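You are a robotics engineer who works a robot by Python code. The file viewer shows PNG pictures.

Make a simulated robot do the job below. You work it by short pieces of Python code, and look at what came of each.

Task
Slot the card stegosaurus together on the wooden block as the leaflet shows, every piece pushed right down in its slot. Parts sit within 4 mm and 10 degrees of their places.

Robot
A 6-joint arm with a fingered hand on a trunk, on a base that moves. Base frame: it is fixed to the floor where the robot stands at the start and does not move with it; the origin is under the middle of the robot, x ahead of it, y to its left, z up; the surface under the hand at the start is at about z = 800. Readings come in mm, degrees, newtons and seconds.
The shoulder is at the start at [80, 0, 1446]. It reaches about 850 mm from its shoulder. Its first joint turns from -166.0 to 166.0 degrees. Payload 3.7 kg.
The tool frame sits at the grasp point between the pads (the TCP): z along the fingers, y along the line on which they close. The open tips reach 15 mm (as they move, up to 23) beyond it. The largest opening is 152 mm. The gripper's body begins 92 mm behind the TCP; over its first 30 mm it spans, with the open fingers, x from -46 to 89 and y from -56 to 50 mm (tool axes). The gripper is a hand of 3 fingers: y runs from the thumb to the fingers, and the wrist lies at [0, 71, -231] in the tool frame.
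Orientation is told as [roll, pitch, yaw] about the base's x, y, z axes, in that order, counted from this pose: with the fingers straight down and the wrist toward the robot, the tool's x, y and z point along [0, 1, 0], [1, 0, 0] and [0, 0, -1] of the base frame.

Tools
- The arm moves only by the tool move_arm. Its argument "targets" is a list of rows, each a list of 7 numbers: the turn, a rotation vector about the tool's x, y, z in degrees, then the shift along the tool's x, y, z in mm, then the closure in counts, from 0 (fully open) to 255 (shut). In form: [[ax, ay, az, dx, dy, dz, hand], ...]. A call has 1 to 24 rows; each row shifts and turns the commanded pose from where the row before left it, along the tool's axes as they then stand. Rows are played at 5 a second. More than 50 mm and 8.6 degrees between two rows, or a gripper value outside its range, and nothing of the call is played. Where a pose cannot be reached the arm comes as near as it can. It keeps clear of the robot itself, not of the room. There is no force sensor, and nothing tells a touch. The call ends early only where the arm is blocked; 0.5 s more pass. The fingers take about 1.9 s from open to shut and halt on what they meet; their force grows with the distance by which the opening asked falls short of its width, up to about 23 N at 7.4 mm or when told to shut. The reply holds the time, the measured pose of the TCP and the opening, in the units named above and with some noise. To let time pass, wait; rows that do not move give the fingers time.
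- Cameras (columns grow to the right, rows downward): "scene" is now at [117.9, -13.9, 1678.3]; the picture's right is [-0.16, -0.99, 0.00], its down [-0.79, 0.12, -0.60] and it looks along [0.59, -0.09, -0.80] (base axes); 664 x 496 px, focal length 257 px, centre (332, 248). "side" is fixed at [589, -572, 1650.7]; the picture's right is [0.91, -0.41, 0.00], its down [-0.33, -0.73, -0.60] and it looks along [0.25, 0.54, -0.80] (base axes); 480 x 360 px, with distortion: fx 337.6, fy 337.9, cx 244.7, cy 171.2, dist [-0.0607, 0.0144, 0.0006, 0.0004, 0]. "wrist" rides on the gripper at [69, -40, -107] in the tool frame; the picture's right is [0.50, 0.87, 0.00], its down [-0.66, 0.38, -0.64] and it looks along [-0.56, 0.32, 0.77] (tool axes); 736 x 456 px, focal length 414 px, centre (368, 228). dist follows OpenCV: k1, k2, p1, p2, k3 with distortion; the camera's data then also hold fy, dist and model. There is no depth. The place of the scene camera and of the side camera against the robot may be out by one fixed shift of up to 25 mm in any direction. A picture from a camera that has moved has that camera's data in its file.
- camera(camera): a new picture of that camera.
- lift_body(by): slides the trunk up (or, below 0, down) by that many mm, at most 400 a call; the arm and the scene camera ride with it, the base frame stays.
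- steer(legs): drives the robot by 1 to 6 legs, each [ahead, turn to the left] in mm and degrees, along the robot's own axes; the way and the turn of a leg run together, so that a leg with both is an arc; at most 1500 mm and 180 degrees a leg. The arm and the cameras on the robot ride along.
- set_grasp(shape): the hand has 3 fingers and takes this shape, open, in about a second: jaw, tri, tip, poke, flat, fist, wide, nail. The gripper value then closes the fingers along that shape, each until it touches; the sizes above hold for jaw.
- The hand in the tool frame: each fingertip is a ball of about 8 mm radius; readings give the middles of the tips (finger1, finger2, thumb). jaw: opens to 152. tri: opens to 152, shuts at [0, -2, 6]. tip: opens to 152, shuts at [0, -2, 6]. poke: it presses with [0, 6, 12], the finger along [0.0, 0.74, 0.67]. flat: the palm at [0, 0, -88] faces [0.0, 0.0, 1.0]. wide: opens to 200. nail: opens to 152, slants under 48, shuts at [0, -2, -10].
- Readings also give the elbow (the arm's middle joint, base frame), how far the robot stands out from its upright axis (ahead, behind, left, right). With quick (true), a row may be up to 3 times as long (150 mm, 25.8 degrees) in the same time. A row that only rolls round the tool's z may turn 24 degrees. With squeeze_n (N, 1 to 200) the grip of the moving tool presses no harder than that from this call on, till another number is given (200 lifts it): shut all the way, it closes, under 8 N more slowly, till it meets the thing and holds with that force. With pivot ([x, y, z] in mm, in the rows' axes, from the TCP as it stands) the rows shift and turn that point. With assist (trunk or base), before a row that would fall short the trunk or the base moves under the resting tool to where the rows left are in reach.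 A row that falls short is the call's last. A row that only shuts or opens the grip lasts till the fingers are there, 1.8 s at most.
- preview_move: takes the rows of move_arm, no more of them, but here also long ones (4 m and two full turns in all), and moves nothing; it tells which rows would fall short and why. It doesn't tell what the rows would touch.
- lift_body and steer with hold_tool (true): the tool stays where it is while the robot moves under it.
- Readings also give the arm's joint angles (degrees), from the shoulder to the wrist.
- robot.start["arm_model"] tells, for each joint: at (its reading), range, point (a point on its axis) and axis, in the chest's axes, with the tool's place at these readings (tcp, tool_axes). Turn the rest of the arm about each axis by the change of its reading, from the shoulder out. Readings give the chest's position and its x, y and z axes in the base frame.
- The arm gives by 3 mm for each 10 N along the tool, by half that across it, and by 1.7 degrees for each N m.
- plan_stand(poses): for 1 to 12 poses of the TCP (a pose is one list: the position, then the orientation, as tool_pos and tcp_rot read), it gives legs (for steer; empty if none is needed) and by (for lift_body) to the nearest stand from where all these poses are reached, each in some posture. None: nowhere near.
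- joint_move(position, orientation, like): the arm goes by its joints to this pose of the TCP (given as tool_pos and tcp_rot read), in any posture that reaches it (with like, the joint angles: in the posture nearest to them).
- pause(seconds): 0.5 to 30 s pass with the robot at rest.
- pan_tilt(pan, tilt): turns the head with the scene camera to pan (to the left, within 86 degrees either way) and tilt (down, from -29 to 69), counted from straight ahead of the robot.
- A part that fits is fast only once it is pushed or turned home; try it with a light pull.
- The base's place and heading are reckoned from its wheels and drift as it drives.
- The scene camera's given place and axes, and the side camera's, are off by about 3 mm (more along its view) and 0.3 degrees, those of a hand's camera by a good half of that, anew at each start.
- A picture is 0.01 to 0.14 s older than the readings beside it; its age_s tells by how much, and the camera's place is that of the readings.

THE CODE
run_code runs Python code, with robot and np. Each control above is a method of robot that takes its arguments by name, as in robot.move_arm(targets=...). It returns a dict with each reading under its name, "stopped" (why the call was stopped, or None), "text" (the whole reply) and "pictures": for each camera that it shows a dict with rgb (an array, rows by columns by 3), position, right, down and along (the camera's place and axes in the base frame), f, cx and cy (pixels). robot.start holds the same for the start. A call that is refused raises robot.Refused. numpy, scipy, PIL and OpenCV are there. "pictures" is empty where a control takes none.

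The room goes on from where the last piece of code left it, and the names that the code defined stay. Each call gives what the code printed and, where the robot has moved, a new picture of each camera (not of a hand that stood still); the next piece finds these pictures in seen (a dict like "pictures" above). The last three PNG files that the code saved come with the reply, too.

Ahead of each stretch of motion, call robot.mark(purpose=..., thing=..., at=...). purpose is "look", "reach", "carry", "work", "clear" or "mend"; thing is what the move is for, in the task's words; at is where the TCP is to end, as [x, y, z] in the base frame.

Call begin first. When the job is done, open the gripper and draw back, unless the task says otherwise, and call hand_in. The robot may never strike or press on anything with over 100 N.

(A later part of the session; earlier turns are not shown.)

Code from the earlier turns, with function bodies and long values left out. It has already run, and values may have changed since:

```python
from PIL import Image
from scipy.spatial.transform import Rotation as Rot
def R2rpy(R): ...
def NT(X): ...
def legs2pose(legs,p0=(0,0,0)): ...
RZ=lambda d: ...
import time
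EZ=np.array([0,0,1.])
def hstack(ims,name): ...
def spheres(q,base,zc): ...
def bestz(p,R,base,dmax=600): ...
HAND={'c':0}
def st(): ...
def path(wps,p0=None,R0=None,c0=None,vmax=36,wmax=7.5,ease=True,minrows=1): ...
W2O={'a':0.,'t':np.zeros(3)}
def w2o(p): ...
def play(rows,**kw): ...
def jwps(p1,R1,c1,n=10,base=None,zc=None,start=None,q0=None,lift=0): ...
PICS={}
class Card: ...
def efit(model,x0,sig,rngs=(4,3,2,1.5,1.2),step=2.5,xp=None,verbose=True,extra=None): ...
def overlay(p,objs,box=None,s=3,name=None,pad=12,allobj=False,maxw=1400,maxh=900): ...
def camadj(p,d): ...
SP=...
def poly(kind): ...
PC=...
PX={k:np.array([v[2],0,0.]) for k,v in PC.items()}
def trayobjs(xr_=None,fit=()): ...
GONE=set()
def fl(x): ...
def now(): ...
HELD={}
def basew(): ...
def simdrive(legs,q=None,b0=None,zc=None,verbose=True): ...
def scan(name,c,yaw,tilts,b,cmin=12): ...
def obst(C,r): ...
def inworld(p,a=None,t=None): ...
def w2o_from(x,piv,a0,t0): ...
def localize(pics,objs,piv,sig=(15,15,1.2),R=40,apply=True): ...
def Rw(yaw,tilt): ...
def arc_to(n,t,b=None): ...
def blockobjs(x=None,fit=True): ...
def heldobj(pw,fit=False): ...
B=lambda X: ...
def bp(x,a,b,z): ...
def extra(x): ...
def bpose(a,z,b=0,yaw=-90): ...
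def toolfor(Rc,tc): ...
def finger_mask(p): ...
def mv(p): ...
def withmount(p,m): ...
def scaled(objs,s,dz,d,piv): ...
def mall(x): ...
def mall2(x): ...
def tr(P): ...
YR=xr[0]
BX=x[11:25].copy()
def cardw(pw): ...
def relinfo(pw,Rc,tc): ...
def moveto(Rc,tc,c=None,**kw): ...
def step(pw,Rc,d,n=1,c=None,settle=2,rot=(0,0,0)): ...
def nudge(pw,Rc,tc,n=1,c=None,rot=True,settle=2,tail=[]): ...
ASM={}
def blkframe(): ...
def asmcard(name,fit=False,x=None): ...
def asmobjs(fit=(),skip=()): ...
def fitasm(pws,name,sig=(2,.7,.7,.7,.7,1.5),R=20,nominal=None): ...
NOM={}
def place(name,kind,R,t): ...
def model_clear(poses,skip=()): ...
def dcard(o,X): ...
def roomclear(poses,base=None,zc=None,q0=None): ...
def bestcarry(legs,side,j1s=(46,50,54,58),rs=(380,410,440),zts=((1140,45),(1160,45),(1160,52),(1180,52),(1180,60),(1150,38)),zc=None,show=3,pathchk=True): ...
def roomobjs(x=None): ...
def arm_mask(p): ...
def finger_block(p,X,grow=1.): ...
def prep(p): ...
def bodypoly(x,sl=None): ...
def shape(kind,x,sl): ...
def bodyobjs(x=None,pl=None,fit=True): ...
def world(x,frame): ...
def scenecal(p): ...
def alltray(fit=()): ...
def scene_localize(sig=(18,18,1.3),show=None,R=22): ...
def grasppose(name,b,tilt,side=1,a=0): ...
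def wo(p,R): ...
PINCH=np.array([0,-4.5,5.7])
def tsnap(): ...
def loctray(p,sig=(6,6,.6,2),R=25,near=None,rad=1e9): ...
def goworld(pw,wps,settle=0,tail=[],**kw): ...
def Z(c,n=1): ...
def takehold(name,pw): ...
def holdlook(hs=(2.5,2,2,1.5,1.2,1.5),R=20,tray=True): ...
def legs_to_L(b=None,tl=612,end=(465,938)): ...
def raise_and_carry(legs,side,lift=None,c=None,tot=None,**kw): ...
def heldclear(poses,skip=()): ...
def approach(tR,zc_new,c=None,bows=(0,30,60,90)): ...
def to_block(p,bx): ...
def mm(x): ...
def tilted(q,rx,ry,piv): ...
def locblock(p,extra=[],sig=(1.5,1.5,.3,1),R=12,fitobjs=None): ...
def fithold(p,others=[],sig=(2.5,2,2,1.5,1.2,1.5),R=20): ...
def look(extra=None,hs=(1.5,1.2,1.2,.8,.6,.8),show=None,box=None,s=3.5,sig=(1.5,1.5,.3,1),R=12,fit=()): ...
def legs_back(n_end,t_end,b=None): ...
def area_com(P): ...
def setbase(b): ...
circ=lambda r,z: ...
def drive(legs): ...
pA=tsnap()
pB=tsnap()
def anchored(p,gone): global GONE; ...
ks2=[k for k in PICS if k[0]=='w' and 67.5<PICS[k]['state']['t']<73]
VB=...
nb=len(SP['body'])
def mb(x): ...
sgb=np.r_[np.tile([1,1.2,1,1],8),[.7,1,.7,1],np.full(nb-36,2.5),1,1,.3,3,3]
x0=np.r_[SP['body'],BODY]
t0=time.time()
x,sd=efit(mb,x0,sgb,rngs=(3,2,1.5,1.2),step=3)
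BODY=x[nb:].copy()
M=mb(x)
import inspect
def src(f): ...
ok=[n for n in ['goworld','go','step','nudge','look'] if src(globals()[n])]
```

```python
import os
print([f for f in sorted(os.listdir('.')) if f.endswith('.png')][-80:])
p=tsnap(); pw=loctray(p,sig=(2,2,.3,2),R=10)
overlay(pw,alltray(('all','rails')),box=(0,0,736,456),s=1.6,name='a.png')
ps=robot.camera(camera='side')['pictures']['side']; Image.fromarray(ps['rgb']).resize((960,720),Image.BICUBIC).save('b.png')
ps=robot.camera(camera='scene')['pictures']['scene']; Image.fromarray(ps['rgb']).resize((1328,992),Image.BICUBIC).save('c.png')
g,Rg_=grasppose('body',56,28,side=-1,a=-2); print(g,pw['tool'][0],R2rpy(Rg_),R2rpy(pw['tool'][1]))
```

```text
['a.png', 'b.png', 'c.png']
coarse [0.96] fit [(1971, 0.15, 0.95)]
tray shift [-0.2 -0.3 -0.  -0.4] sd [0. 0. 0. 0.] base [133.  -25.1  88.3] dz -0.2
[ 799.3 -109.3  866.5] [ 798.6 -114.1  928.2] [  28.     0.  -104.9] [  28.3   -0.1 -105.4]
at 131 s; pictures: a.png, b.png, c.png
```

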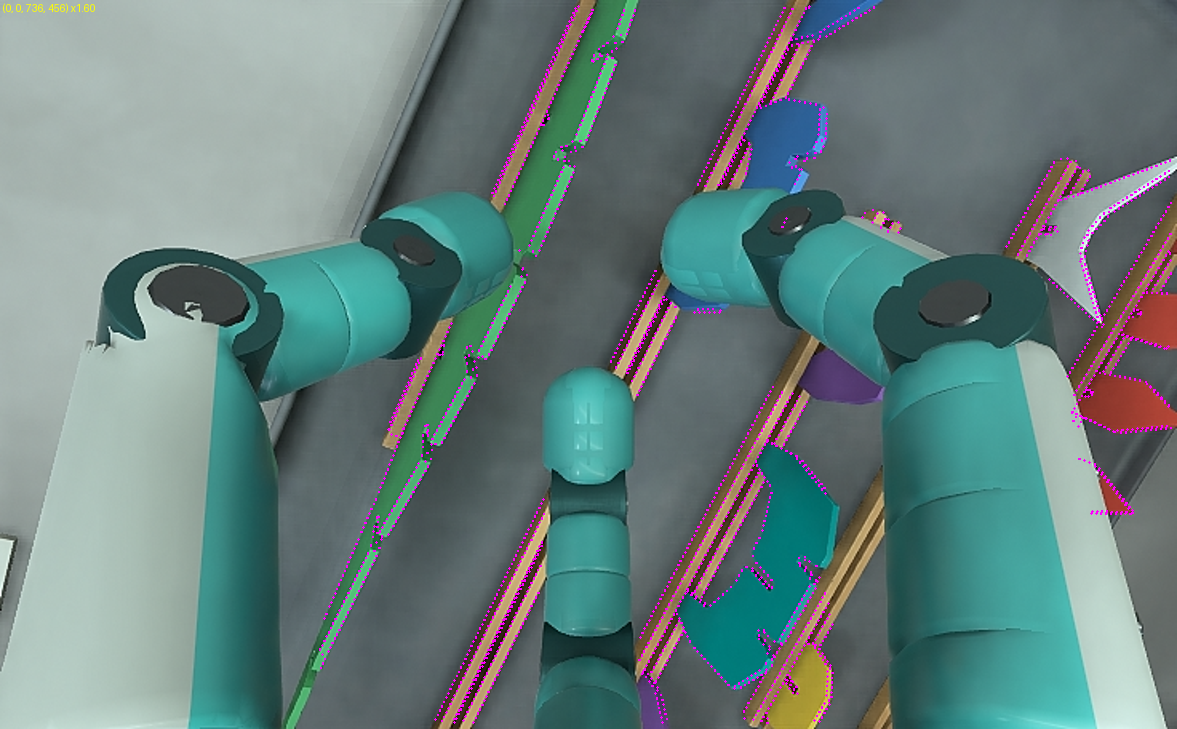

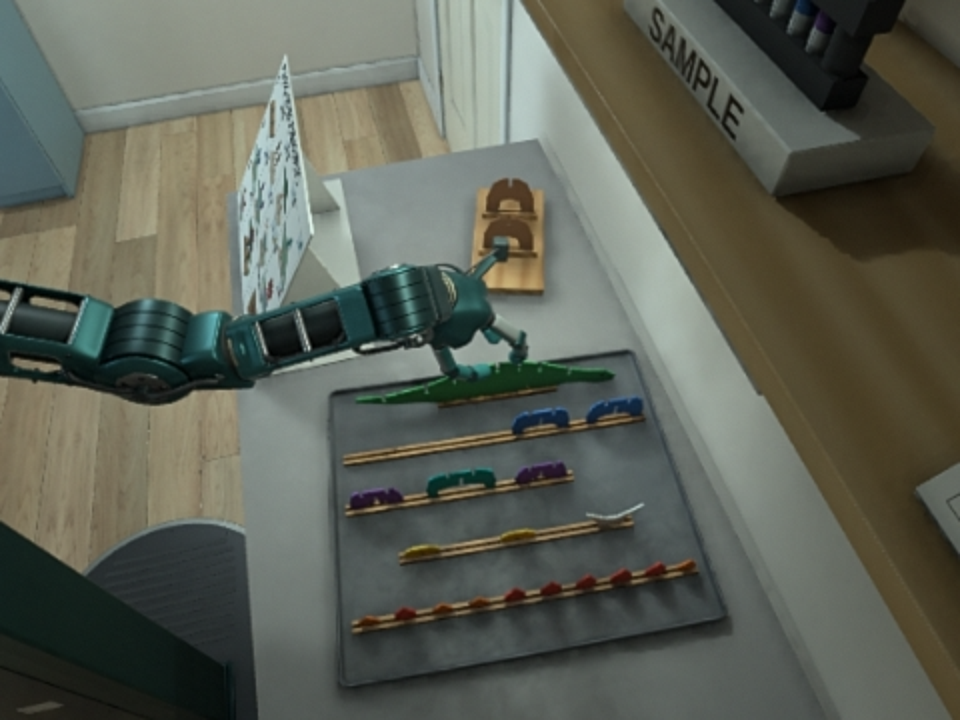

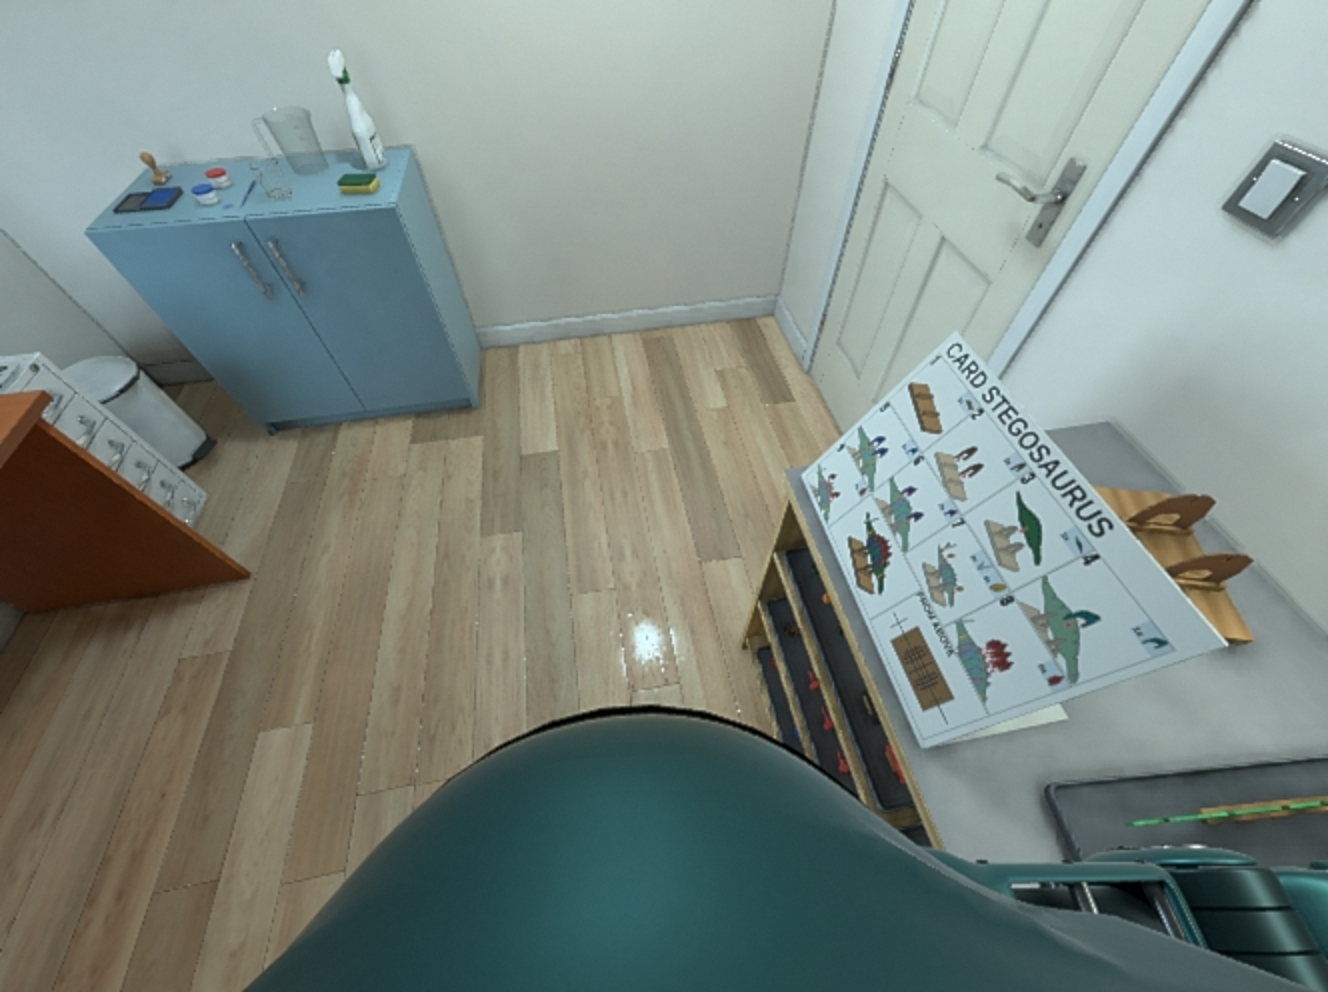

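```python
g,Rg_=grasppose('body',56,28,side=-1,a=-2)
robot.mark(purpose='reach',thing='green body',at=fl(w2o(g)))
goworld(pw,[(g+EZ*35,Rg_,200),(g,Rg_,205)],vmax=22,settle=2)
pw=loctray(tsnap(),sig=(2,2,.3,2),R=10); st()
t0,R0=pw['tool']; print('err tool frame',R0.T@(g-t0),Rot.from_matrix(R0.T@Rg_).as_rotvec(degrees=True))
overlay(pw,alltray(('all','rails')),box=(0,0,736,456),s=1.6,name='a.png')
```

```text
coarse [0.91] fit [(1654, 0.23, 0.94)]
tray shift [-1.5  1.2 -0.   0.1] sd [0. 0. 0. 0.] base [134.7 -26.1  88.3] dz -0.1
{'t': 132.4, 'tool_pos': [800.1, -66.7, 865.2], 'tcp_rot': [27.5, 0.0, -103.1], 'width': 29.4, 'fingertips': [[19.8, 12.1, 6.1], [-19.3, 12.1, 5.7], [-0.5, -23.6, 6.8]], 'joint angles': [97.9, 55.8, 0.0, 40.0, 43.3, -76.1, 72.6], 'robot x, y, heading': [127.4, -23.3, 80.9], 'chest position': [126.1, -24.0, 1238.7]}
err tool frame [ 1.4 -1.  -2.2] [0.1 0.2 0.1]
at 132 s; pictures: scene, wrist, side, a.png
```

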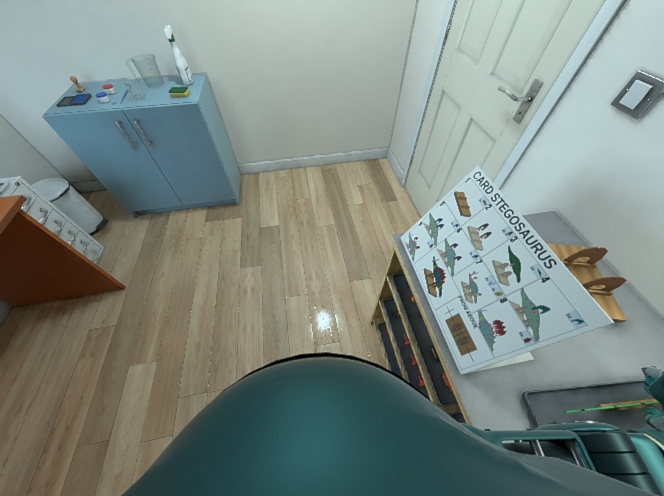

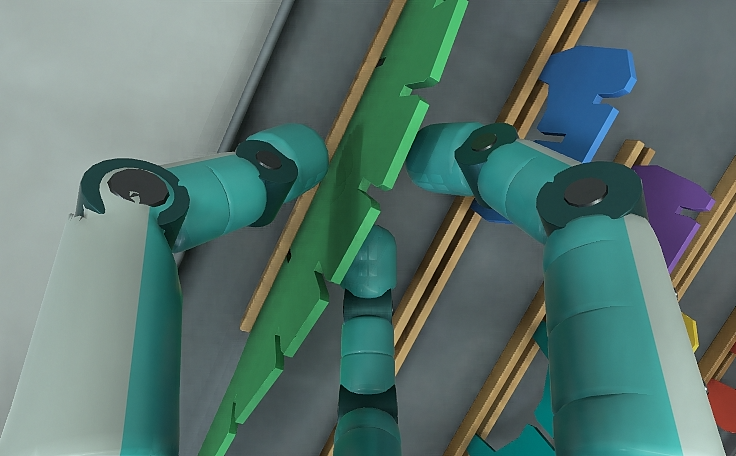

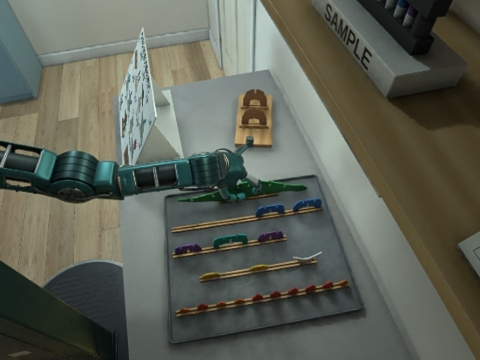

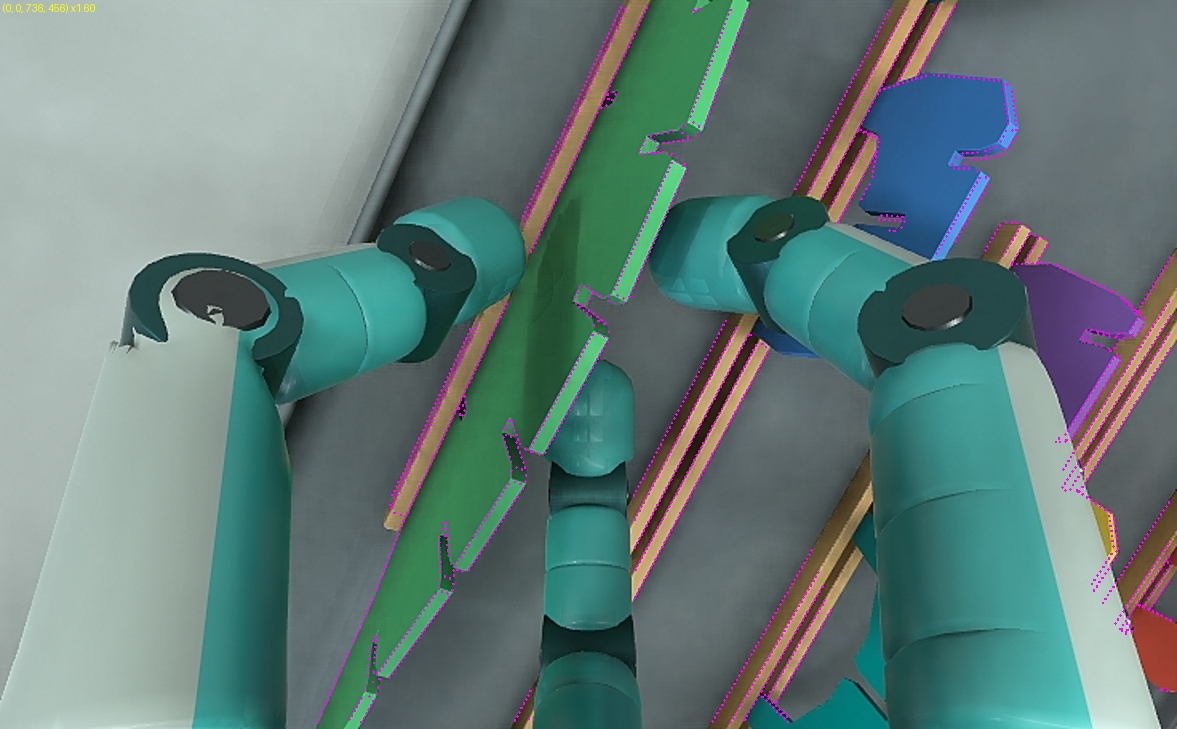

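```python
e=R0.T@(g-t0)
pq=dict(pw); pq['tool']=(g,R0)
takehold('body',pq)
play([[0,0,0]+fl(e)+[215]]+Z(253)); st()
pw=holdlook()
overlay(pw,alltray()+[heldobj(pw,True)],box=(0,0,736,456),s=1.6,name='a.png')
c=cardw(pw); print(c.t, Rot.from_matrix(RZ(YR).T@c.R).as_rotvec(degrees=True))
```

```text
{'t': 134.1, 'tool_pos': [801.2, -64.4, 867.0], 'tcp_rot': [27.6, 0.0, -103.1], 'width': 4.7, 'fingertips': [[7.1, 3.7, 7.3], [-10.2, 5.1, 5.8], [0.0, -13.2, 6.2]], 'joint angles': [97.9, 55.9, 0.0, 40.4, 43.2, -76.3, 72.9], 'robot x, y, heading': [127.4, -23.3, 80.9], 'chest position': [126.3, -24.1, 1238.7]}
held fit [(691, 0.18, 0.97)] q 0.97 change [ 0.3 -0.2  0.1  0.1 -0.4  0.1] | pinch in card [-2.1  0.4 55.9], normal in tool [0.002, -1.0, -0.007], tilt 27.5
[ 806.4 -105.3  805.3] [ 0.5 -0.2  0. ]
at 134 s; pictures: scene, wrist, side, a.png
```

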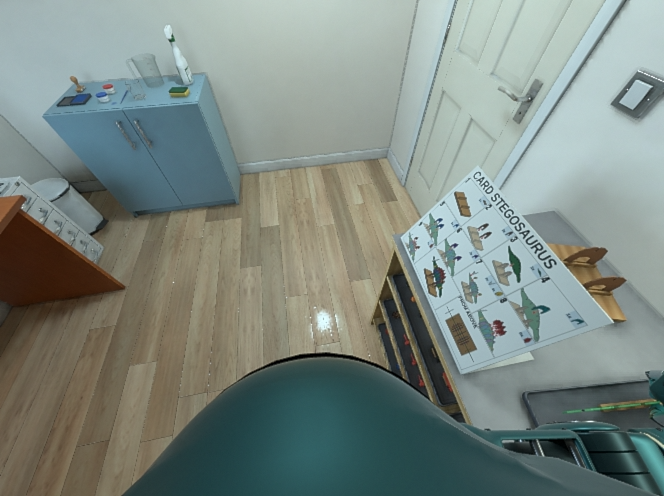

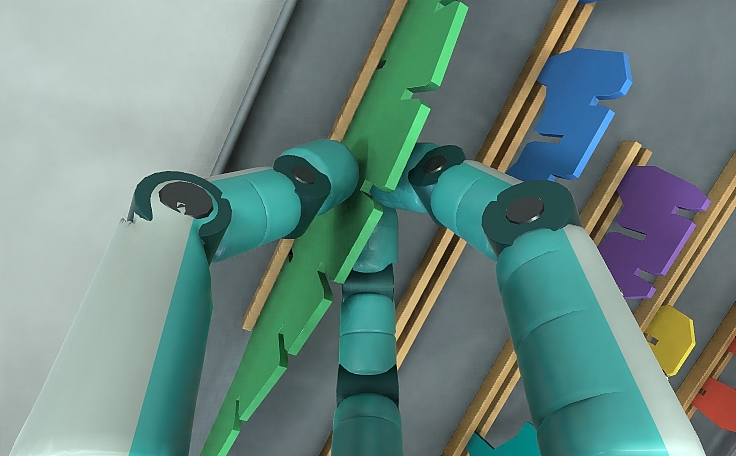

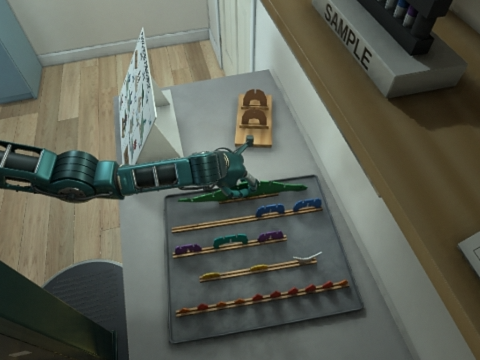

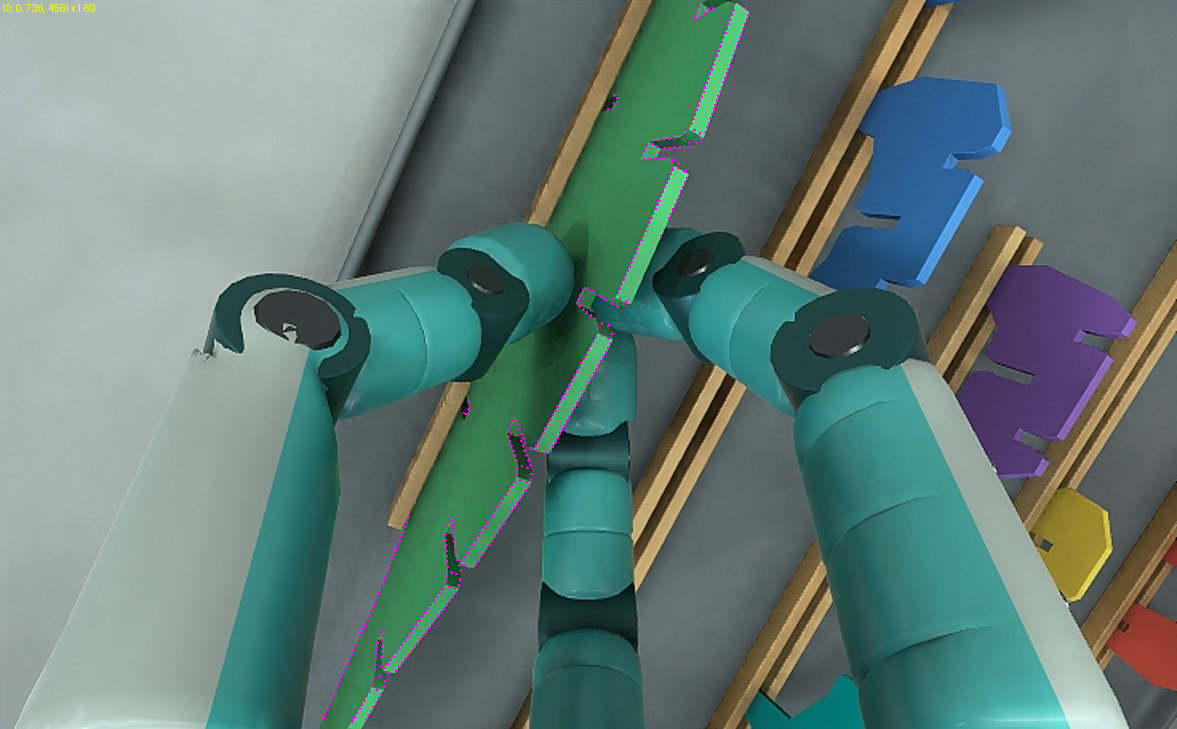

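```python
LANE=130
def legs_to_L(b=None,tl=612,end=(465,938)):
    b=basew() if b is None else b; l1=arc_to(LANE,tl,b); b1=np.array(legs2pose([l1],b)); r_=(end[0]-b1[0]); l2=[r_*np.radians(b1[2]),-b1[2]]
    return [l1,fl(l2)]
legs=legs_to_L(tl=606); b2=np.array(legs2pose(legs,basew())); tot=legs+[arc_to(615,905,b2)]
print(legs,b2,legs2pose(tot,basew()))
bc=bestcarry(tot,-1,j1s=(46,50,54,58,62),rs=(350,380,410,440),zts=((1160,28),(1160,35),(1180,35),(1160,42),(1180,42),(1200,42),(1180,50)),zc=1447,show=12)
```

```text
[[632.368418613825, 4.3586694670891575], [541.5494798808508, -92.62238684978402]] [464.6 956.3   0. ] (np.float64(615.0), np.float64(905.0), np.float64(-37.69816229789592))
(37, 62, 350, 1160, 35, {'leaf': 37, 'wall': 87, 'shelf': 50, 'handle': 53, 'cab': 313, 'chair': 313})
(36, 62, 350, 1180, 50, {'leaf': 51, 'wall': 49, 'shelf': 36, 'handle': 58, 'cab': 313, 'chair': 313})
(31, 62, 350, 1180, 42, {'leaf': 44, 'wall': 68, 'shelf': 31, 'handle': 47, 'cab': 313, 'chair': 313})
(30, 62, 350, 1180, 35, {'leaf': 42, 'wall': 87, 'shelf': 30, 'handle': 55, 'cab': 313, 'chair': 313})
(24, 62, 350, 1160, 42, {'leaf': 40, 'wall': 68, 'shelf': 51, 'handle': 34, 'cab': 313, 'chair': 313})
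(23, 62, 380, 1180, 42, {'leaf': 39, 'wall': 42, 'shelf': 31, 'handle': 33, 'cab': 313, 'chair': 313})
(22, 58, 350, 1180, 42, {'leaf': 47, 'wall': 43, 'shelf': 31, 'handle': 32, 'cab': 313, 'chair': 313})
(19, 62, 380, 1180, 35, {'leaf': 41, 'wall': 63, 'shelf': 28, 'handle': 29, 'cab': 313, 'chair': 313})
(16, 58, 350, 1180, 35, {'leaf': 45, 'wall': 63, 'shelf': 29, 'handle': 26, 'cab': 313, 'chair': 313})
(15, 58, 350, 1180, 50, {'leaf': 54, 'wall': 25, 'shelf': 36, 'handle': 50, 'cab': 313, 'chair': 313})
(15, 62, 380, 1160, 35, {'leaf': 33, 'wall': 63, 'shelf': 44, 'handle': 25, 'cab': 313, 'chair': 313})
(13, 62, 380, 1180, 50, {'leaf': 41, 'wall': 23, 'shelf': 36, 'handle': 50, 'cab': 313, 'chair': 313})
at 134 s; pictures: none, as the robot has not moved
```

```python
from scipy.optimize import brentq
def legs_to_L(b=None,end=(465,938)):
    b=basew() if b is None else b
    def f(tl):
        l1=arc_to(LANE,tl,b); b1=np.array(legs2pose([l1],b)); r_=(end[0]-b1[0])/np.sin(np.radians(b1[2])); return [l1,fl([r_*np.radians(b1[2]),-b1[2]])]
    return f(brentq(lambda tl:legs2pose(f(tl),b)[1]-end[1],450,750))
legs=legs_to_L(); b2=np.array(legs2pose(legs,basew())); tot=legs+[arc_to(615,905,b2)]; print(legs,b2)
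Rb_,tb_=bpose(0,53.3,yaw=180)
robot.mark(purpose='carry',thing='green body',at=fl(toolfor(Rb_,tb_)[0]))
raise_and_carry(legs,-1,tot=tot,j1s=(62,),rs=(350,),zts=((1160,35),(1170,35)))
st(); pw=holdlook(tray=False); overlay(pw,[heldobj(pw,True)],box=(0,0,736,456),s=1.4,name='a.png'); simdrive(tot)
```

```text
[[613.5046905173939, 4.385918277300561], [542.2885621466008, -92.64963565999543]] [465. 938.   0.]
(40, 62, 350, 1170, 35, {'leaf': 47, 'wall': 86, 'shelf': 40, 'handle': 54, 'cab': 314, 'chair': 313})
to carry {'leaf': 38, 'wall': 74, 'shelf': 71, 'handle': 453} bow 60 rows 12
{'t': 139.9, 'tool_pos': [571.9, 277.4, 1169.4], 'tcp_rot': [35.3, -0.3, -70.8], 'width': 3.4, 'fingertips': [[4.4, 3.1, 4.6], [-6.0, 2.9, 4.3], [-0.2, -9.4, 6.3]], 'joint angles': [62.2, 25.9, 0.0, 121.7, 42.3, -107.2, 104.5], 'robot x, y, heading': [127.4, -23.3, 80.9], 'chest position': [126.3, -23.5, 1446.9]}
held fit [(713, 0.16, 0.97)] q 0.97 change [-1.7  0.2 -0.2 -0.9 -0.2  1. ] | pinch in card [-1.2  0.7 55. ], normal in tool [-0.009, -1.0, 0.022], tilt 27.7
  leg (614, 4.4) -> [129.9 587.7  92.6] tcp [ 507.  973. 1169.]
  leg (542, -92.6) -> [464.9 938.6   0. ] tcp [ 833.  544. 1169.]
  leg (155, -24.8) -> [614.9 905.6 -24.8] tcp [ 783.  393. 1169.]
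{'leaf': 46, 'wall': 89, 'shelf': 41, 'handle': 55, 'cab': 314, 'chair': 313}
at 140 s; pictures: scene, wrist, side, a.png
```

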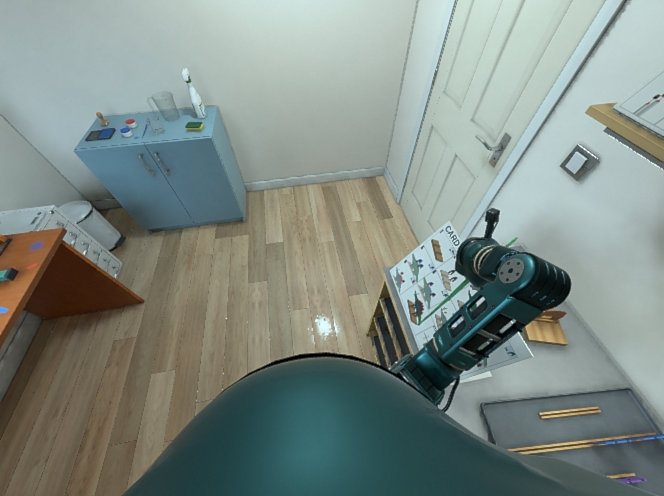

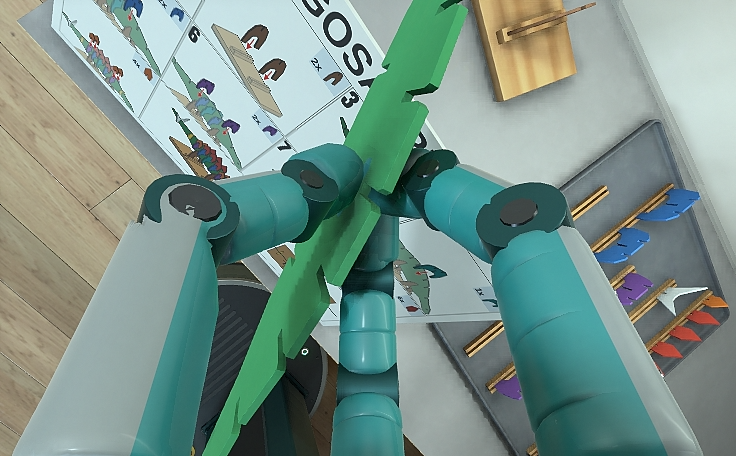

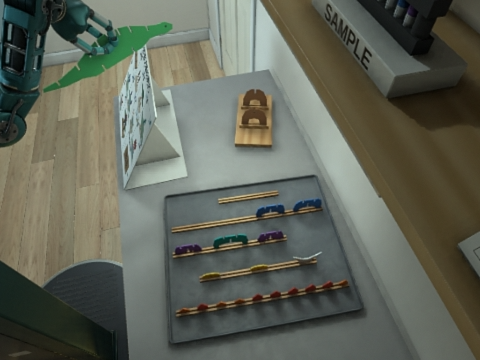

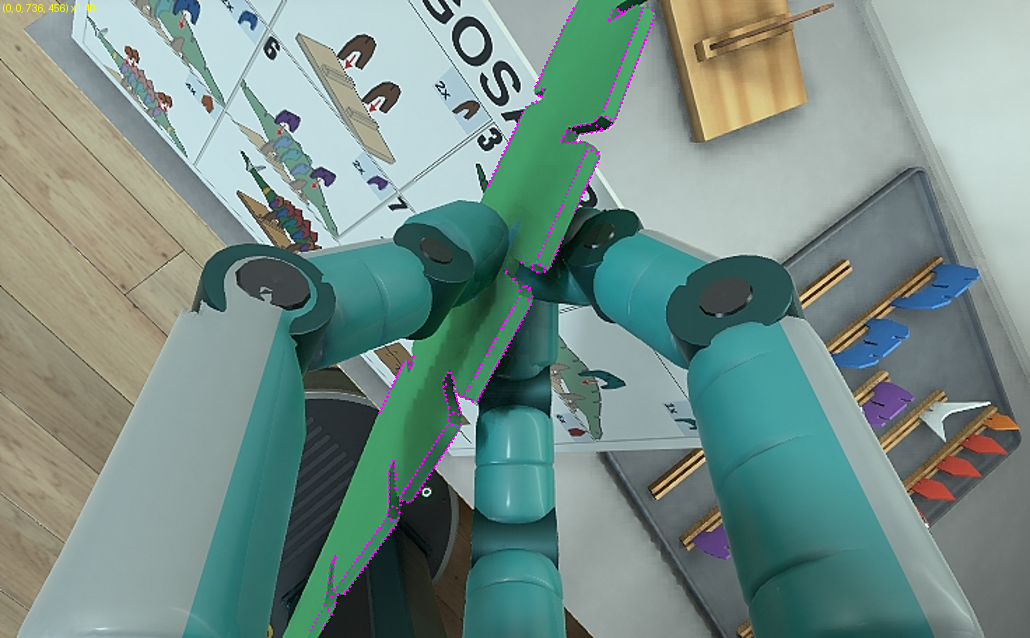

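```python
ok=drive(legs); print(ok)
scene_localize(show='a.png'); print(basew())
l3=arc_to(615,905); print(l3); simdrive([l3])
```

```text
odometry [454.3 948.7  -0.5] taken [459.6 943.6  -0.3]
True
coarse [0.77, 0.67] fit [(984, 0.38, 0.92)]
localize [-16.7 -20.4  -1.1] [0.2 0.2 0. ] q 0.92
base [466.9 963.5   0.8]
[466.9 963.5   0.8]
[163.38943118154586, -44.755987742744026]
  leg (163, -44.8) -> [615.  905.  -43.9] tcp [ 606.  366. 1170.]
{'leaf': 30, 'wall': 128, 'shelf': 40, 'handle': 198, 'cab': 313, 'chair': 1343}
at 148 s; pictures: scene, wrist, side, a.png
```

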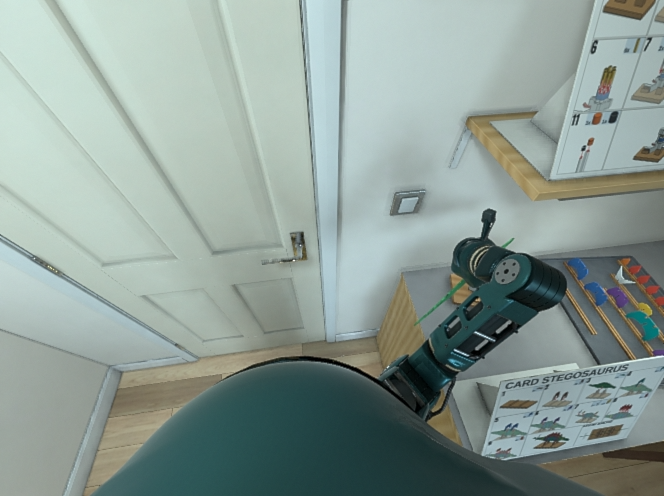

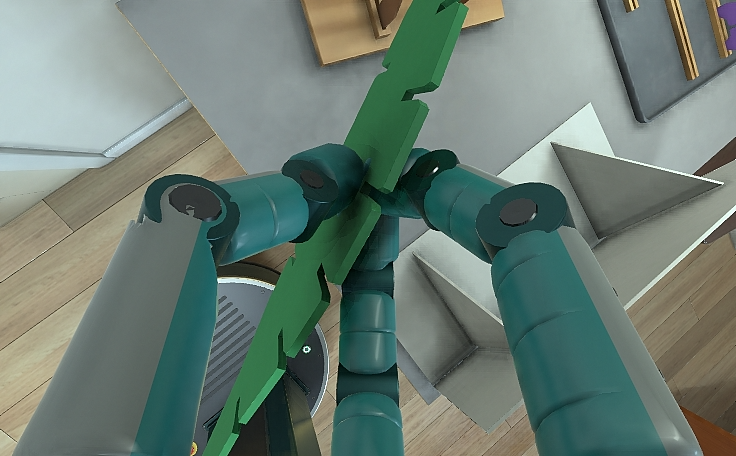

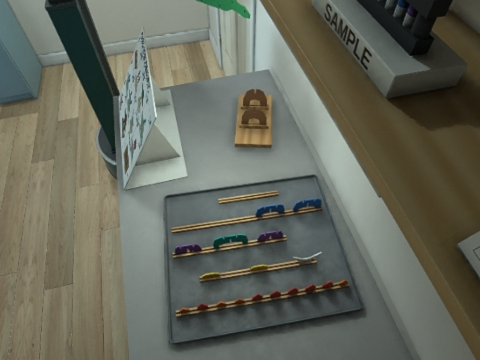

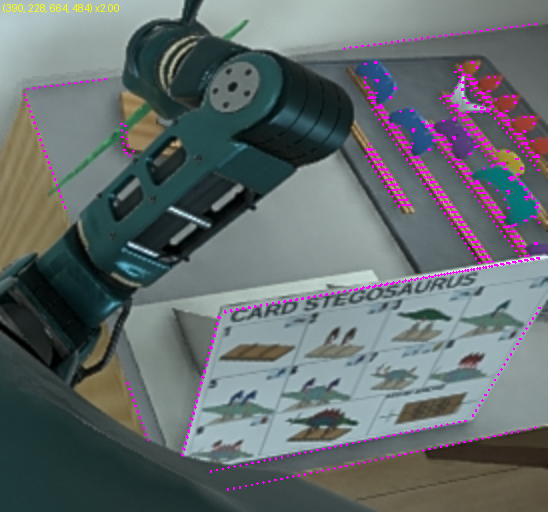

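```python
Rb_,tb_=bpose(0,53.3,yaw=180); pin=tb_+Rb_@(HELD['R'].T@(PINCH-HELD['t'])); print(pin,NT(pin))
for tgt in [None,(560,945),(600,925),(615,925),(615,915)]:
    b=basew() if tgt is None else np.array(legs2pose([arc_to(*tgt)],basew()))
    print(b); scan('body',pin,152.7,[28],b)
    if tgt: simdrive([arc_to(*tgt)])
```

```text
[957.  175.3 928.2] [916.6 326.1 928.2]
[466.9 963.5   0.8]
body      152.7  | 28: --
[560.  945.  -23.3]
body      152.7  | 28: c77 1050-1430
  leg (96, -24.1) -> [560.  945.  -23.3] tcp [ 741.  437. 1170.]
{'leaf': 85, 'wall': 128, 'shelf': 40, 'handle': 198, 'cab': 353, 'chair': 1356}
[600.  925.  -33.1]
body      152.7  | 28: c77 1050-1470
  leg (141, -33.9) -> [600.  925.  -33.1] tcp [ 692.  393. 1170.]
{'leaf': 59, 'wall': 128, 'shelf': 40, 'handle': 198, 'cab': 333, 'chair': 1356}
[615. 925. -30.]
body      152.7  | 28: c77 1050-1470
  leg (155, -30.8) -> [615. 925. -30.] tcp [ 736.  399. 1170.]
{'leaf': 72, 'wall': 128, 'shelf': 40, 'handle': 198, 'cab': 333, 'chair': 1356}
[615.  915.  -37.1]
body      152.7  | 28: c77 1050-1470
  leg (159, -37.9) -> [615.  915.  -37.1] tcp [ 670.  378. 1170.]
{'leaf': 49, 'wall': 128, 'shelf': 40, 'handle': 198, 'cab': 323, 'chair': 1353}
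at 148 s; pictures: none, as the robot has not moved
```

```python
l3=arc_to(610,925); ok=drive([l3]); print(ok)
scene_localize(sig=(8,8,1),R=14); b=basew(); setbase(b-[9,9,0]); print(basew())
Rb_,tb_=bpose(0,87.6+38,yaw=180)
tR=toolfor(Rb_,tb_)
for lf in (0,40,80):
    poses,rows=path(jwps(tR[0],tR[1],253,n=8,lift=lf),vmax=40)
    print(lf,roomclear(poses),heldclear(poses).round(),len(rows))
```

```text
odometry [609.8 923.6 -31.9] taken [609.9 924.3 -31.4]
True
coarse [0.9] fit [(595, 0.35, 0.87)]
localize [ 4.1 -2.1 -0.2] [0.2 0.3 0. ] q 0.87
base [604.3 925.4 -31.2]
[595.3 916.4 -31.2]
0 {'leaf': 57, 'wall': 78, 'shelf': 65, 'handle': 196} [263. 226. 190. 153. 116.  81.  50.  38.] 8
40 {'leaf': 56, 'wall': 78, 'shelf': 34, 'handle': 196} [269. 245. 216. 184. 151. 117.  84.  53.  38.] 9
80 {'leaf': 55, 'wall': 78, 'shelf': 12, 'handle': 196} [278. 269. 250. 222. 189. 155. 120.  86.  54.  38.] 10
at 150 s; pictures: scene, wrist, side
```

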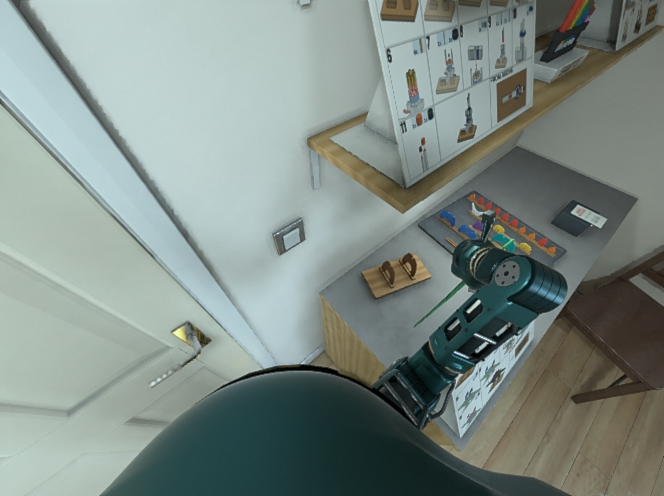

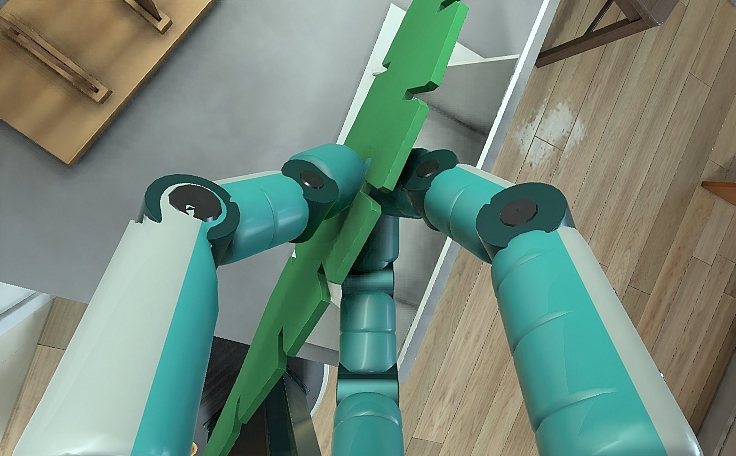

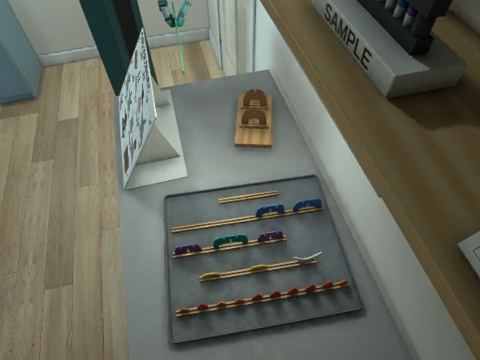

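```python
poses,rows=path(jwps(tR[0],tR[1],253,n=8,lift=0),vmax=36)
play(rows+Z(253,2)); st()
pw=look(fit=('all',),sig=(10,10,.8,2),R=25,show='a.png',box=(200,0,560,456),s=2)
print(relinfo(pw,Rb_,tb_),basew())
```

```text
{'t': 152.3, 'tool_pos': [921.0, 209.8, 1006.1], 'tcp_rot': [27.5, 1.5, 152.7], 'width': 3.4, 'fingertips': [[4.4, 3.1, 4.6], [-6.3, 3.3, 2.2], [-0.2, -9.4, 6.3]], 'joint angles': [32.2, 31.7, 0.0, 73.2, 15.2, -58.6, 122.2], 'robot x, y, heading': [700.1, 846.8, -40.6], 'chest position': [703.8, 840.6, 1446.8]}
block fit [(396, 0.16, 0.98)] shift [-1.   0.6 -0.1  0.1 -0.   0.2]
held fit [(797, 0.12, 0.97)] q 0.97 change [-0.2 -0.1  0.1  0.7  0.1 -0.1] | pinch in card [-1.8  0.6 55. ], normal in tool [-0.011, -1.0, 0.024], tilt 27.6
(array([-0.8,  0.3, -2.5]), array([-0.1, -0. ,  0.2])) [595.6 915.3 -31.1]
at 152 s; pictures: scene, wrist, side, a.png
```

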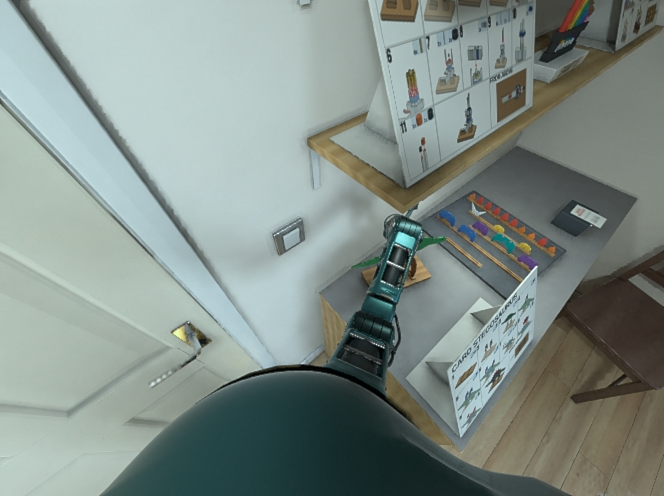

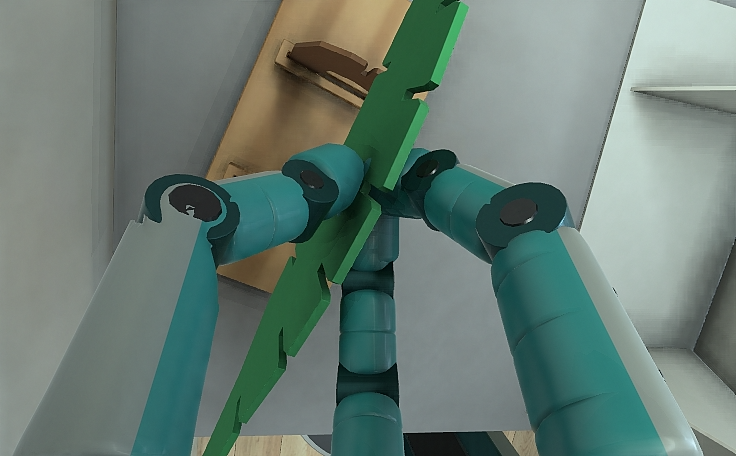

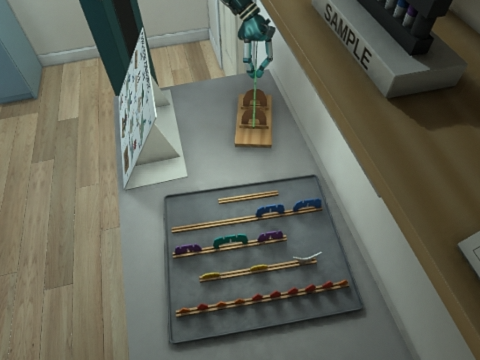

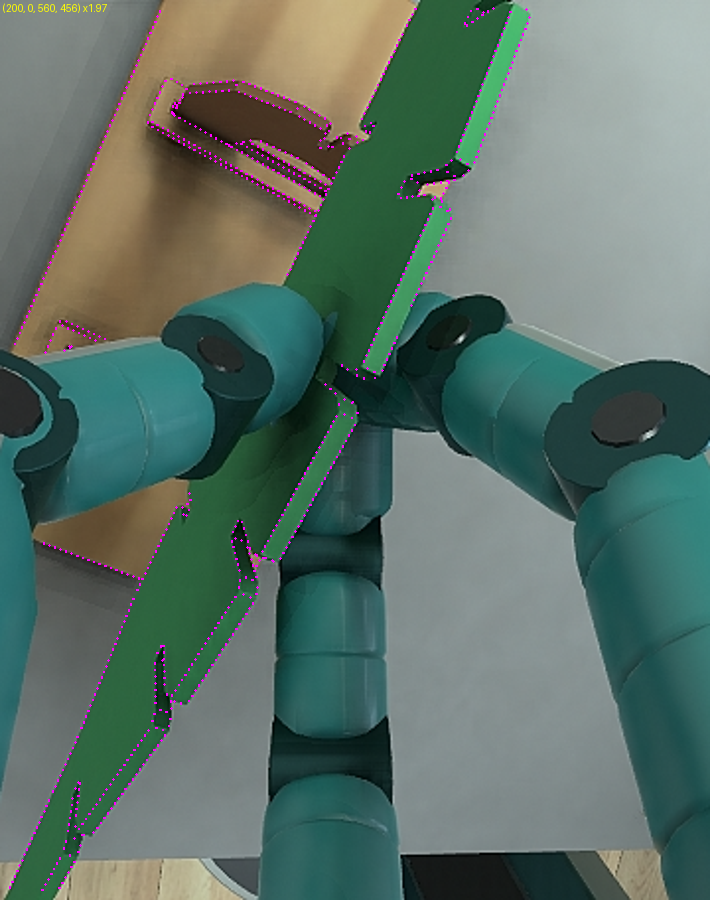

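```python
fitasm([pw],'legH',sig=(1,.3,.3,.3,.3,.3),R=8)
def legx(n,b): k,R,t=ASM[n]; return t+R@[0,0,b]
print(legx('legT',68.5),legx('legH',68.5),legx('legT',86.6),legx('legH',86.6))
x0=((legx('legT',68.5)[0]-44.1)+(legx('legH',68.5)[0]+44.5))/2; print(x0)
Rb_,tb_=bpose(x0,87.6+3.5,yaw=180)
nudge(pw,Rb_,tb_,n=3,settle=3)
pw=look(fit=('all',),show='a.png',box=(230,0,480,330),s=2.7); print(relinfo(pw,Rb_,tb_))
```

```text
coarse [0.93] fit [(124, 0.08, 0.97)]
legH change [ 0.1 -0.1 -0.1 -0.1  0.1 -0. ] sd [0.1 0.1 0.1 0.2 0.1 0.3] -> at [-44.9   0.    1. ] rot [ 3.6 -0.   0.1] off [0.4 0.  0. ]
[42.   0.1 69.4] [-49.2   0.1  69.4] [41.3  0.1 87.5] [-50.3   0.1  87.5]
-3.368063535201795
block fit [(463, 0.15, 0.98)] shift [-1.1 -0.9  0.1  0.8 -0.   0. ]
held fit [(793, 0.12, 0.97)] q 0.97 change [-0.1  0.   0.   0.   0.  -0. ] | pinch in card [-1.9  0.6 55. ], normal in tool [-0.012, -1.0, 0.025], tilt 27.7
(array([-0.8, -0.5,  1. ]), array([0.1, 0.1, 0.2]))
at 154 s; pictures: scene, wrist, side, a.png
```

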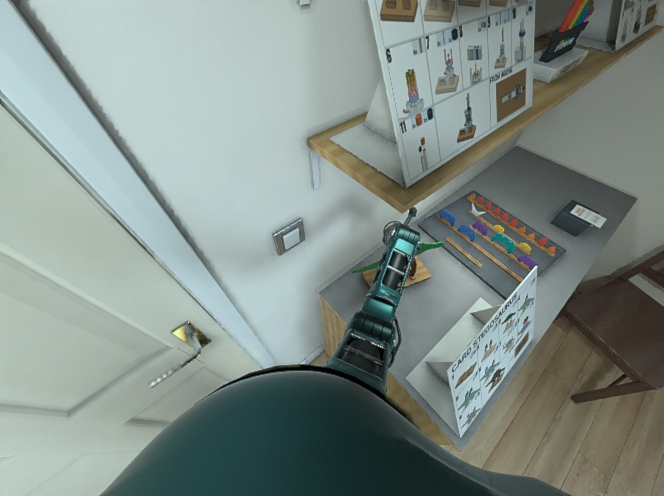

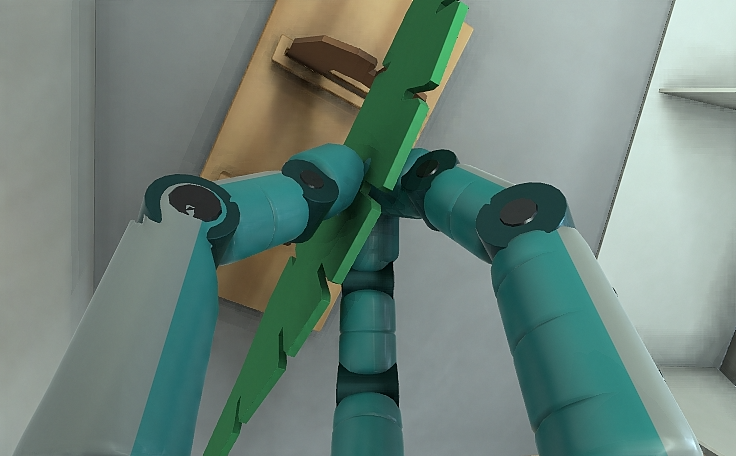

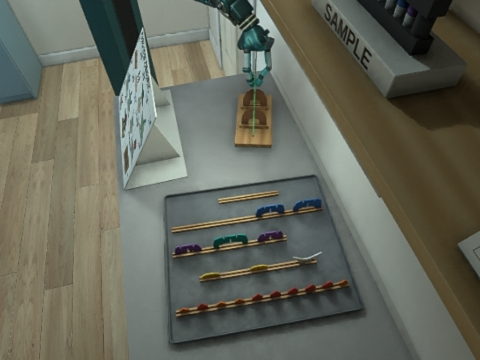

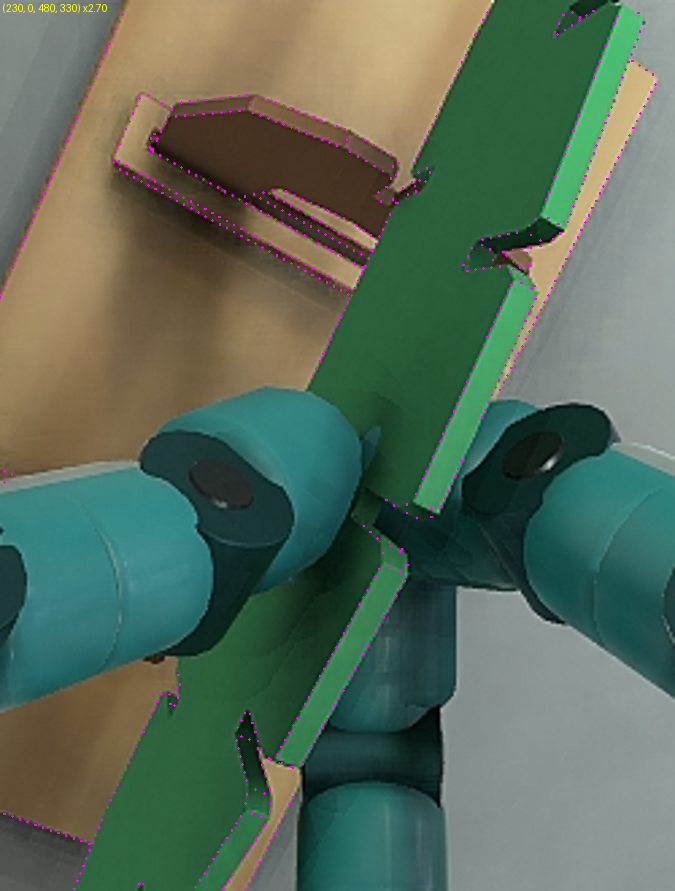

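```python
d,r=relinfo(pw,Rb_,tb_)
R0=pw['tool'][1]
def rowsfor(pw,Rc,ds,c=None):
    R0=pw['tool'][1]; cc=HAND['c'] if c is None else c
    return [[0,0,0]+fl(R0.T@(Rc@np.asarray(d,float)))+[cc] for d in ds]
zt=71.5; dz=zt-(87.6+3.5)-d[2]
play(rowsfor(pw,Rb_,[(-d[0],-d[1],-3),(0,0,(dz+3)/3),(0,0,(dz+3)/3),(0,0,(dz+3)/3)])+Z(253,3))
Rb_,tb_=bpose(x0,zt,yaw=180)
pw=look(fit=('all',),show='a.png',box=(230,0,480,330),s=2.7); print(relinfo(pw,Rb_,tb_))
fitasm([pw],'legH',sig=(1,.3,.3,.3,.3,.3),R=8)
```

```text
block fit [(504, 0.17, 0.96)] shift [ 0.4  0.1 -0.   0.5  0.   0.1]
held fit [(786, 0.12, 0.97)] q 0.97 change [ 0.1 -0.   0.  -0.   0.  -0. ] | pinch in card [-1.8  0.6 55.1], normal in tool [-0.011, -1.0, 0.024], tilt 27.6
(array([ 1.1, -0.4, -0.4]), array([-0. , -0. ,  0.2]))
coarse [0.94] fit [(181, 0.1, 0.98)]
legH change [ 0.1  0.1 -0.1 -0.2  0.1 -0.1] sd [0.1 0.1 0.1 0.1 0.1 0.2] -> at [-44.8   0.3   0.9] rot [ 3.7  0.1 -0. ] off [ 0.5  0.3 -0.1]
at 155 s; pictures: scene, wrist, side, a.png
```

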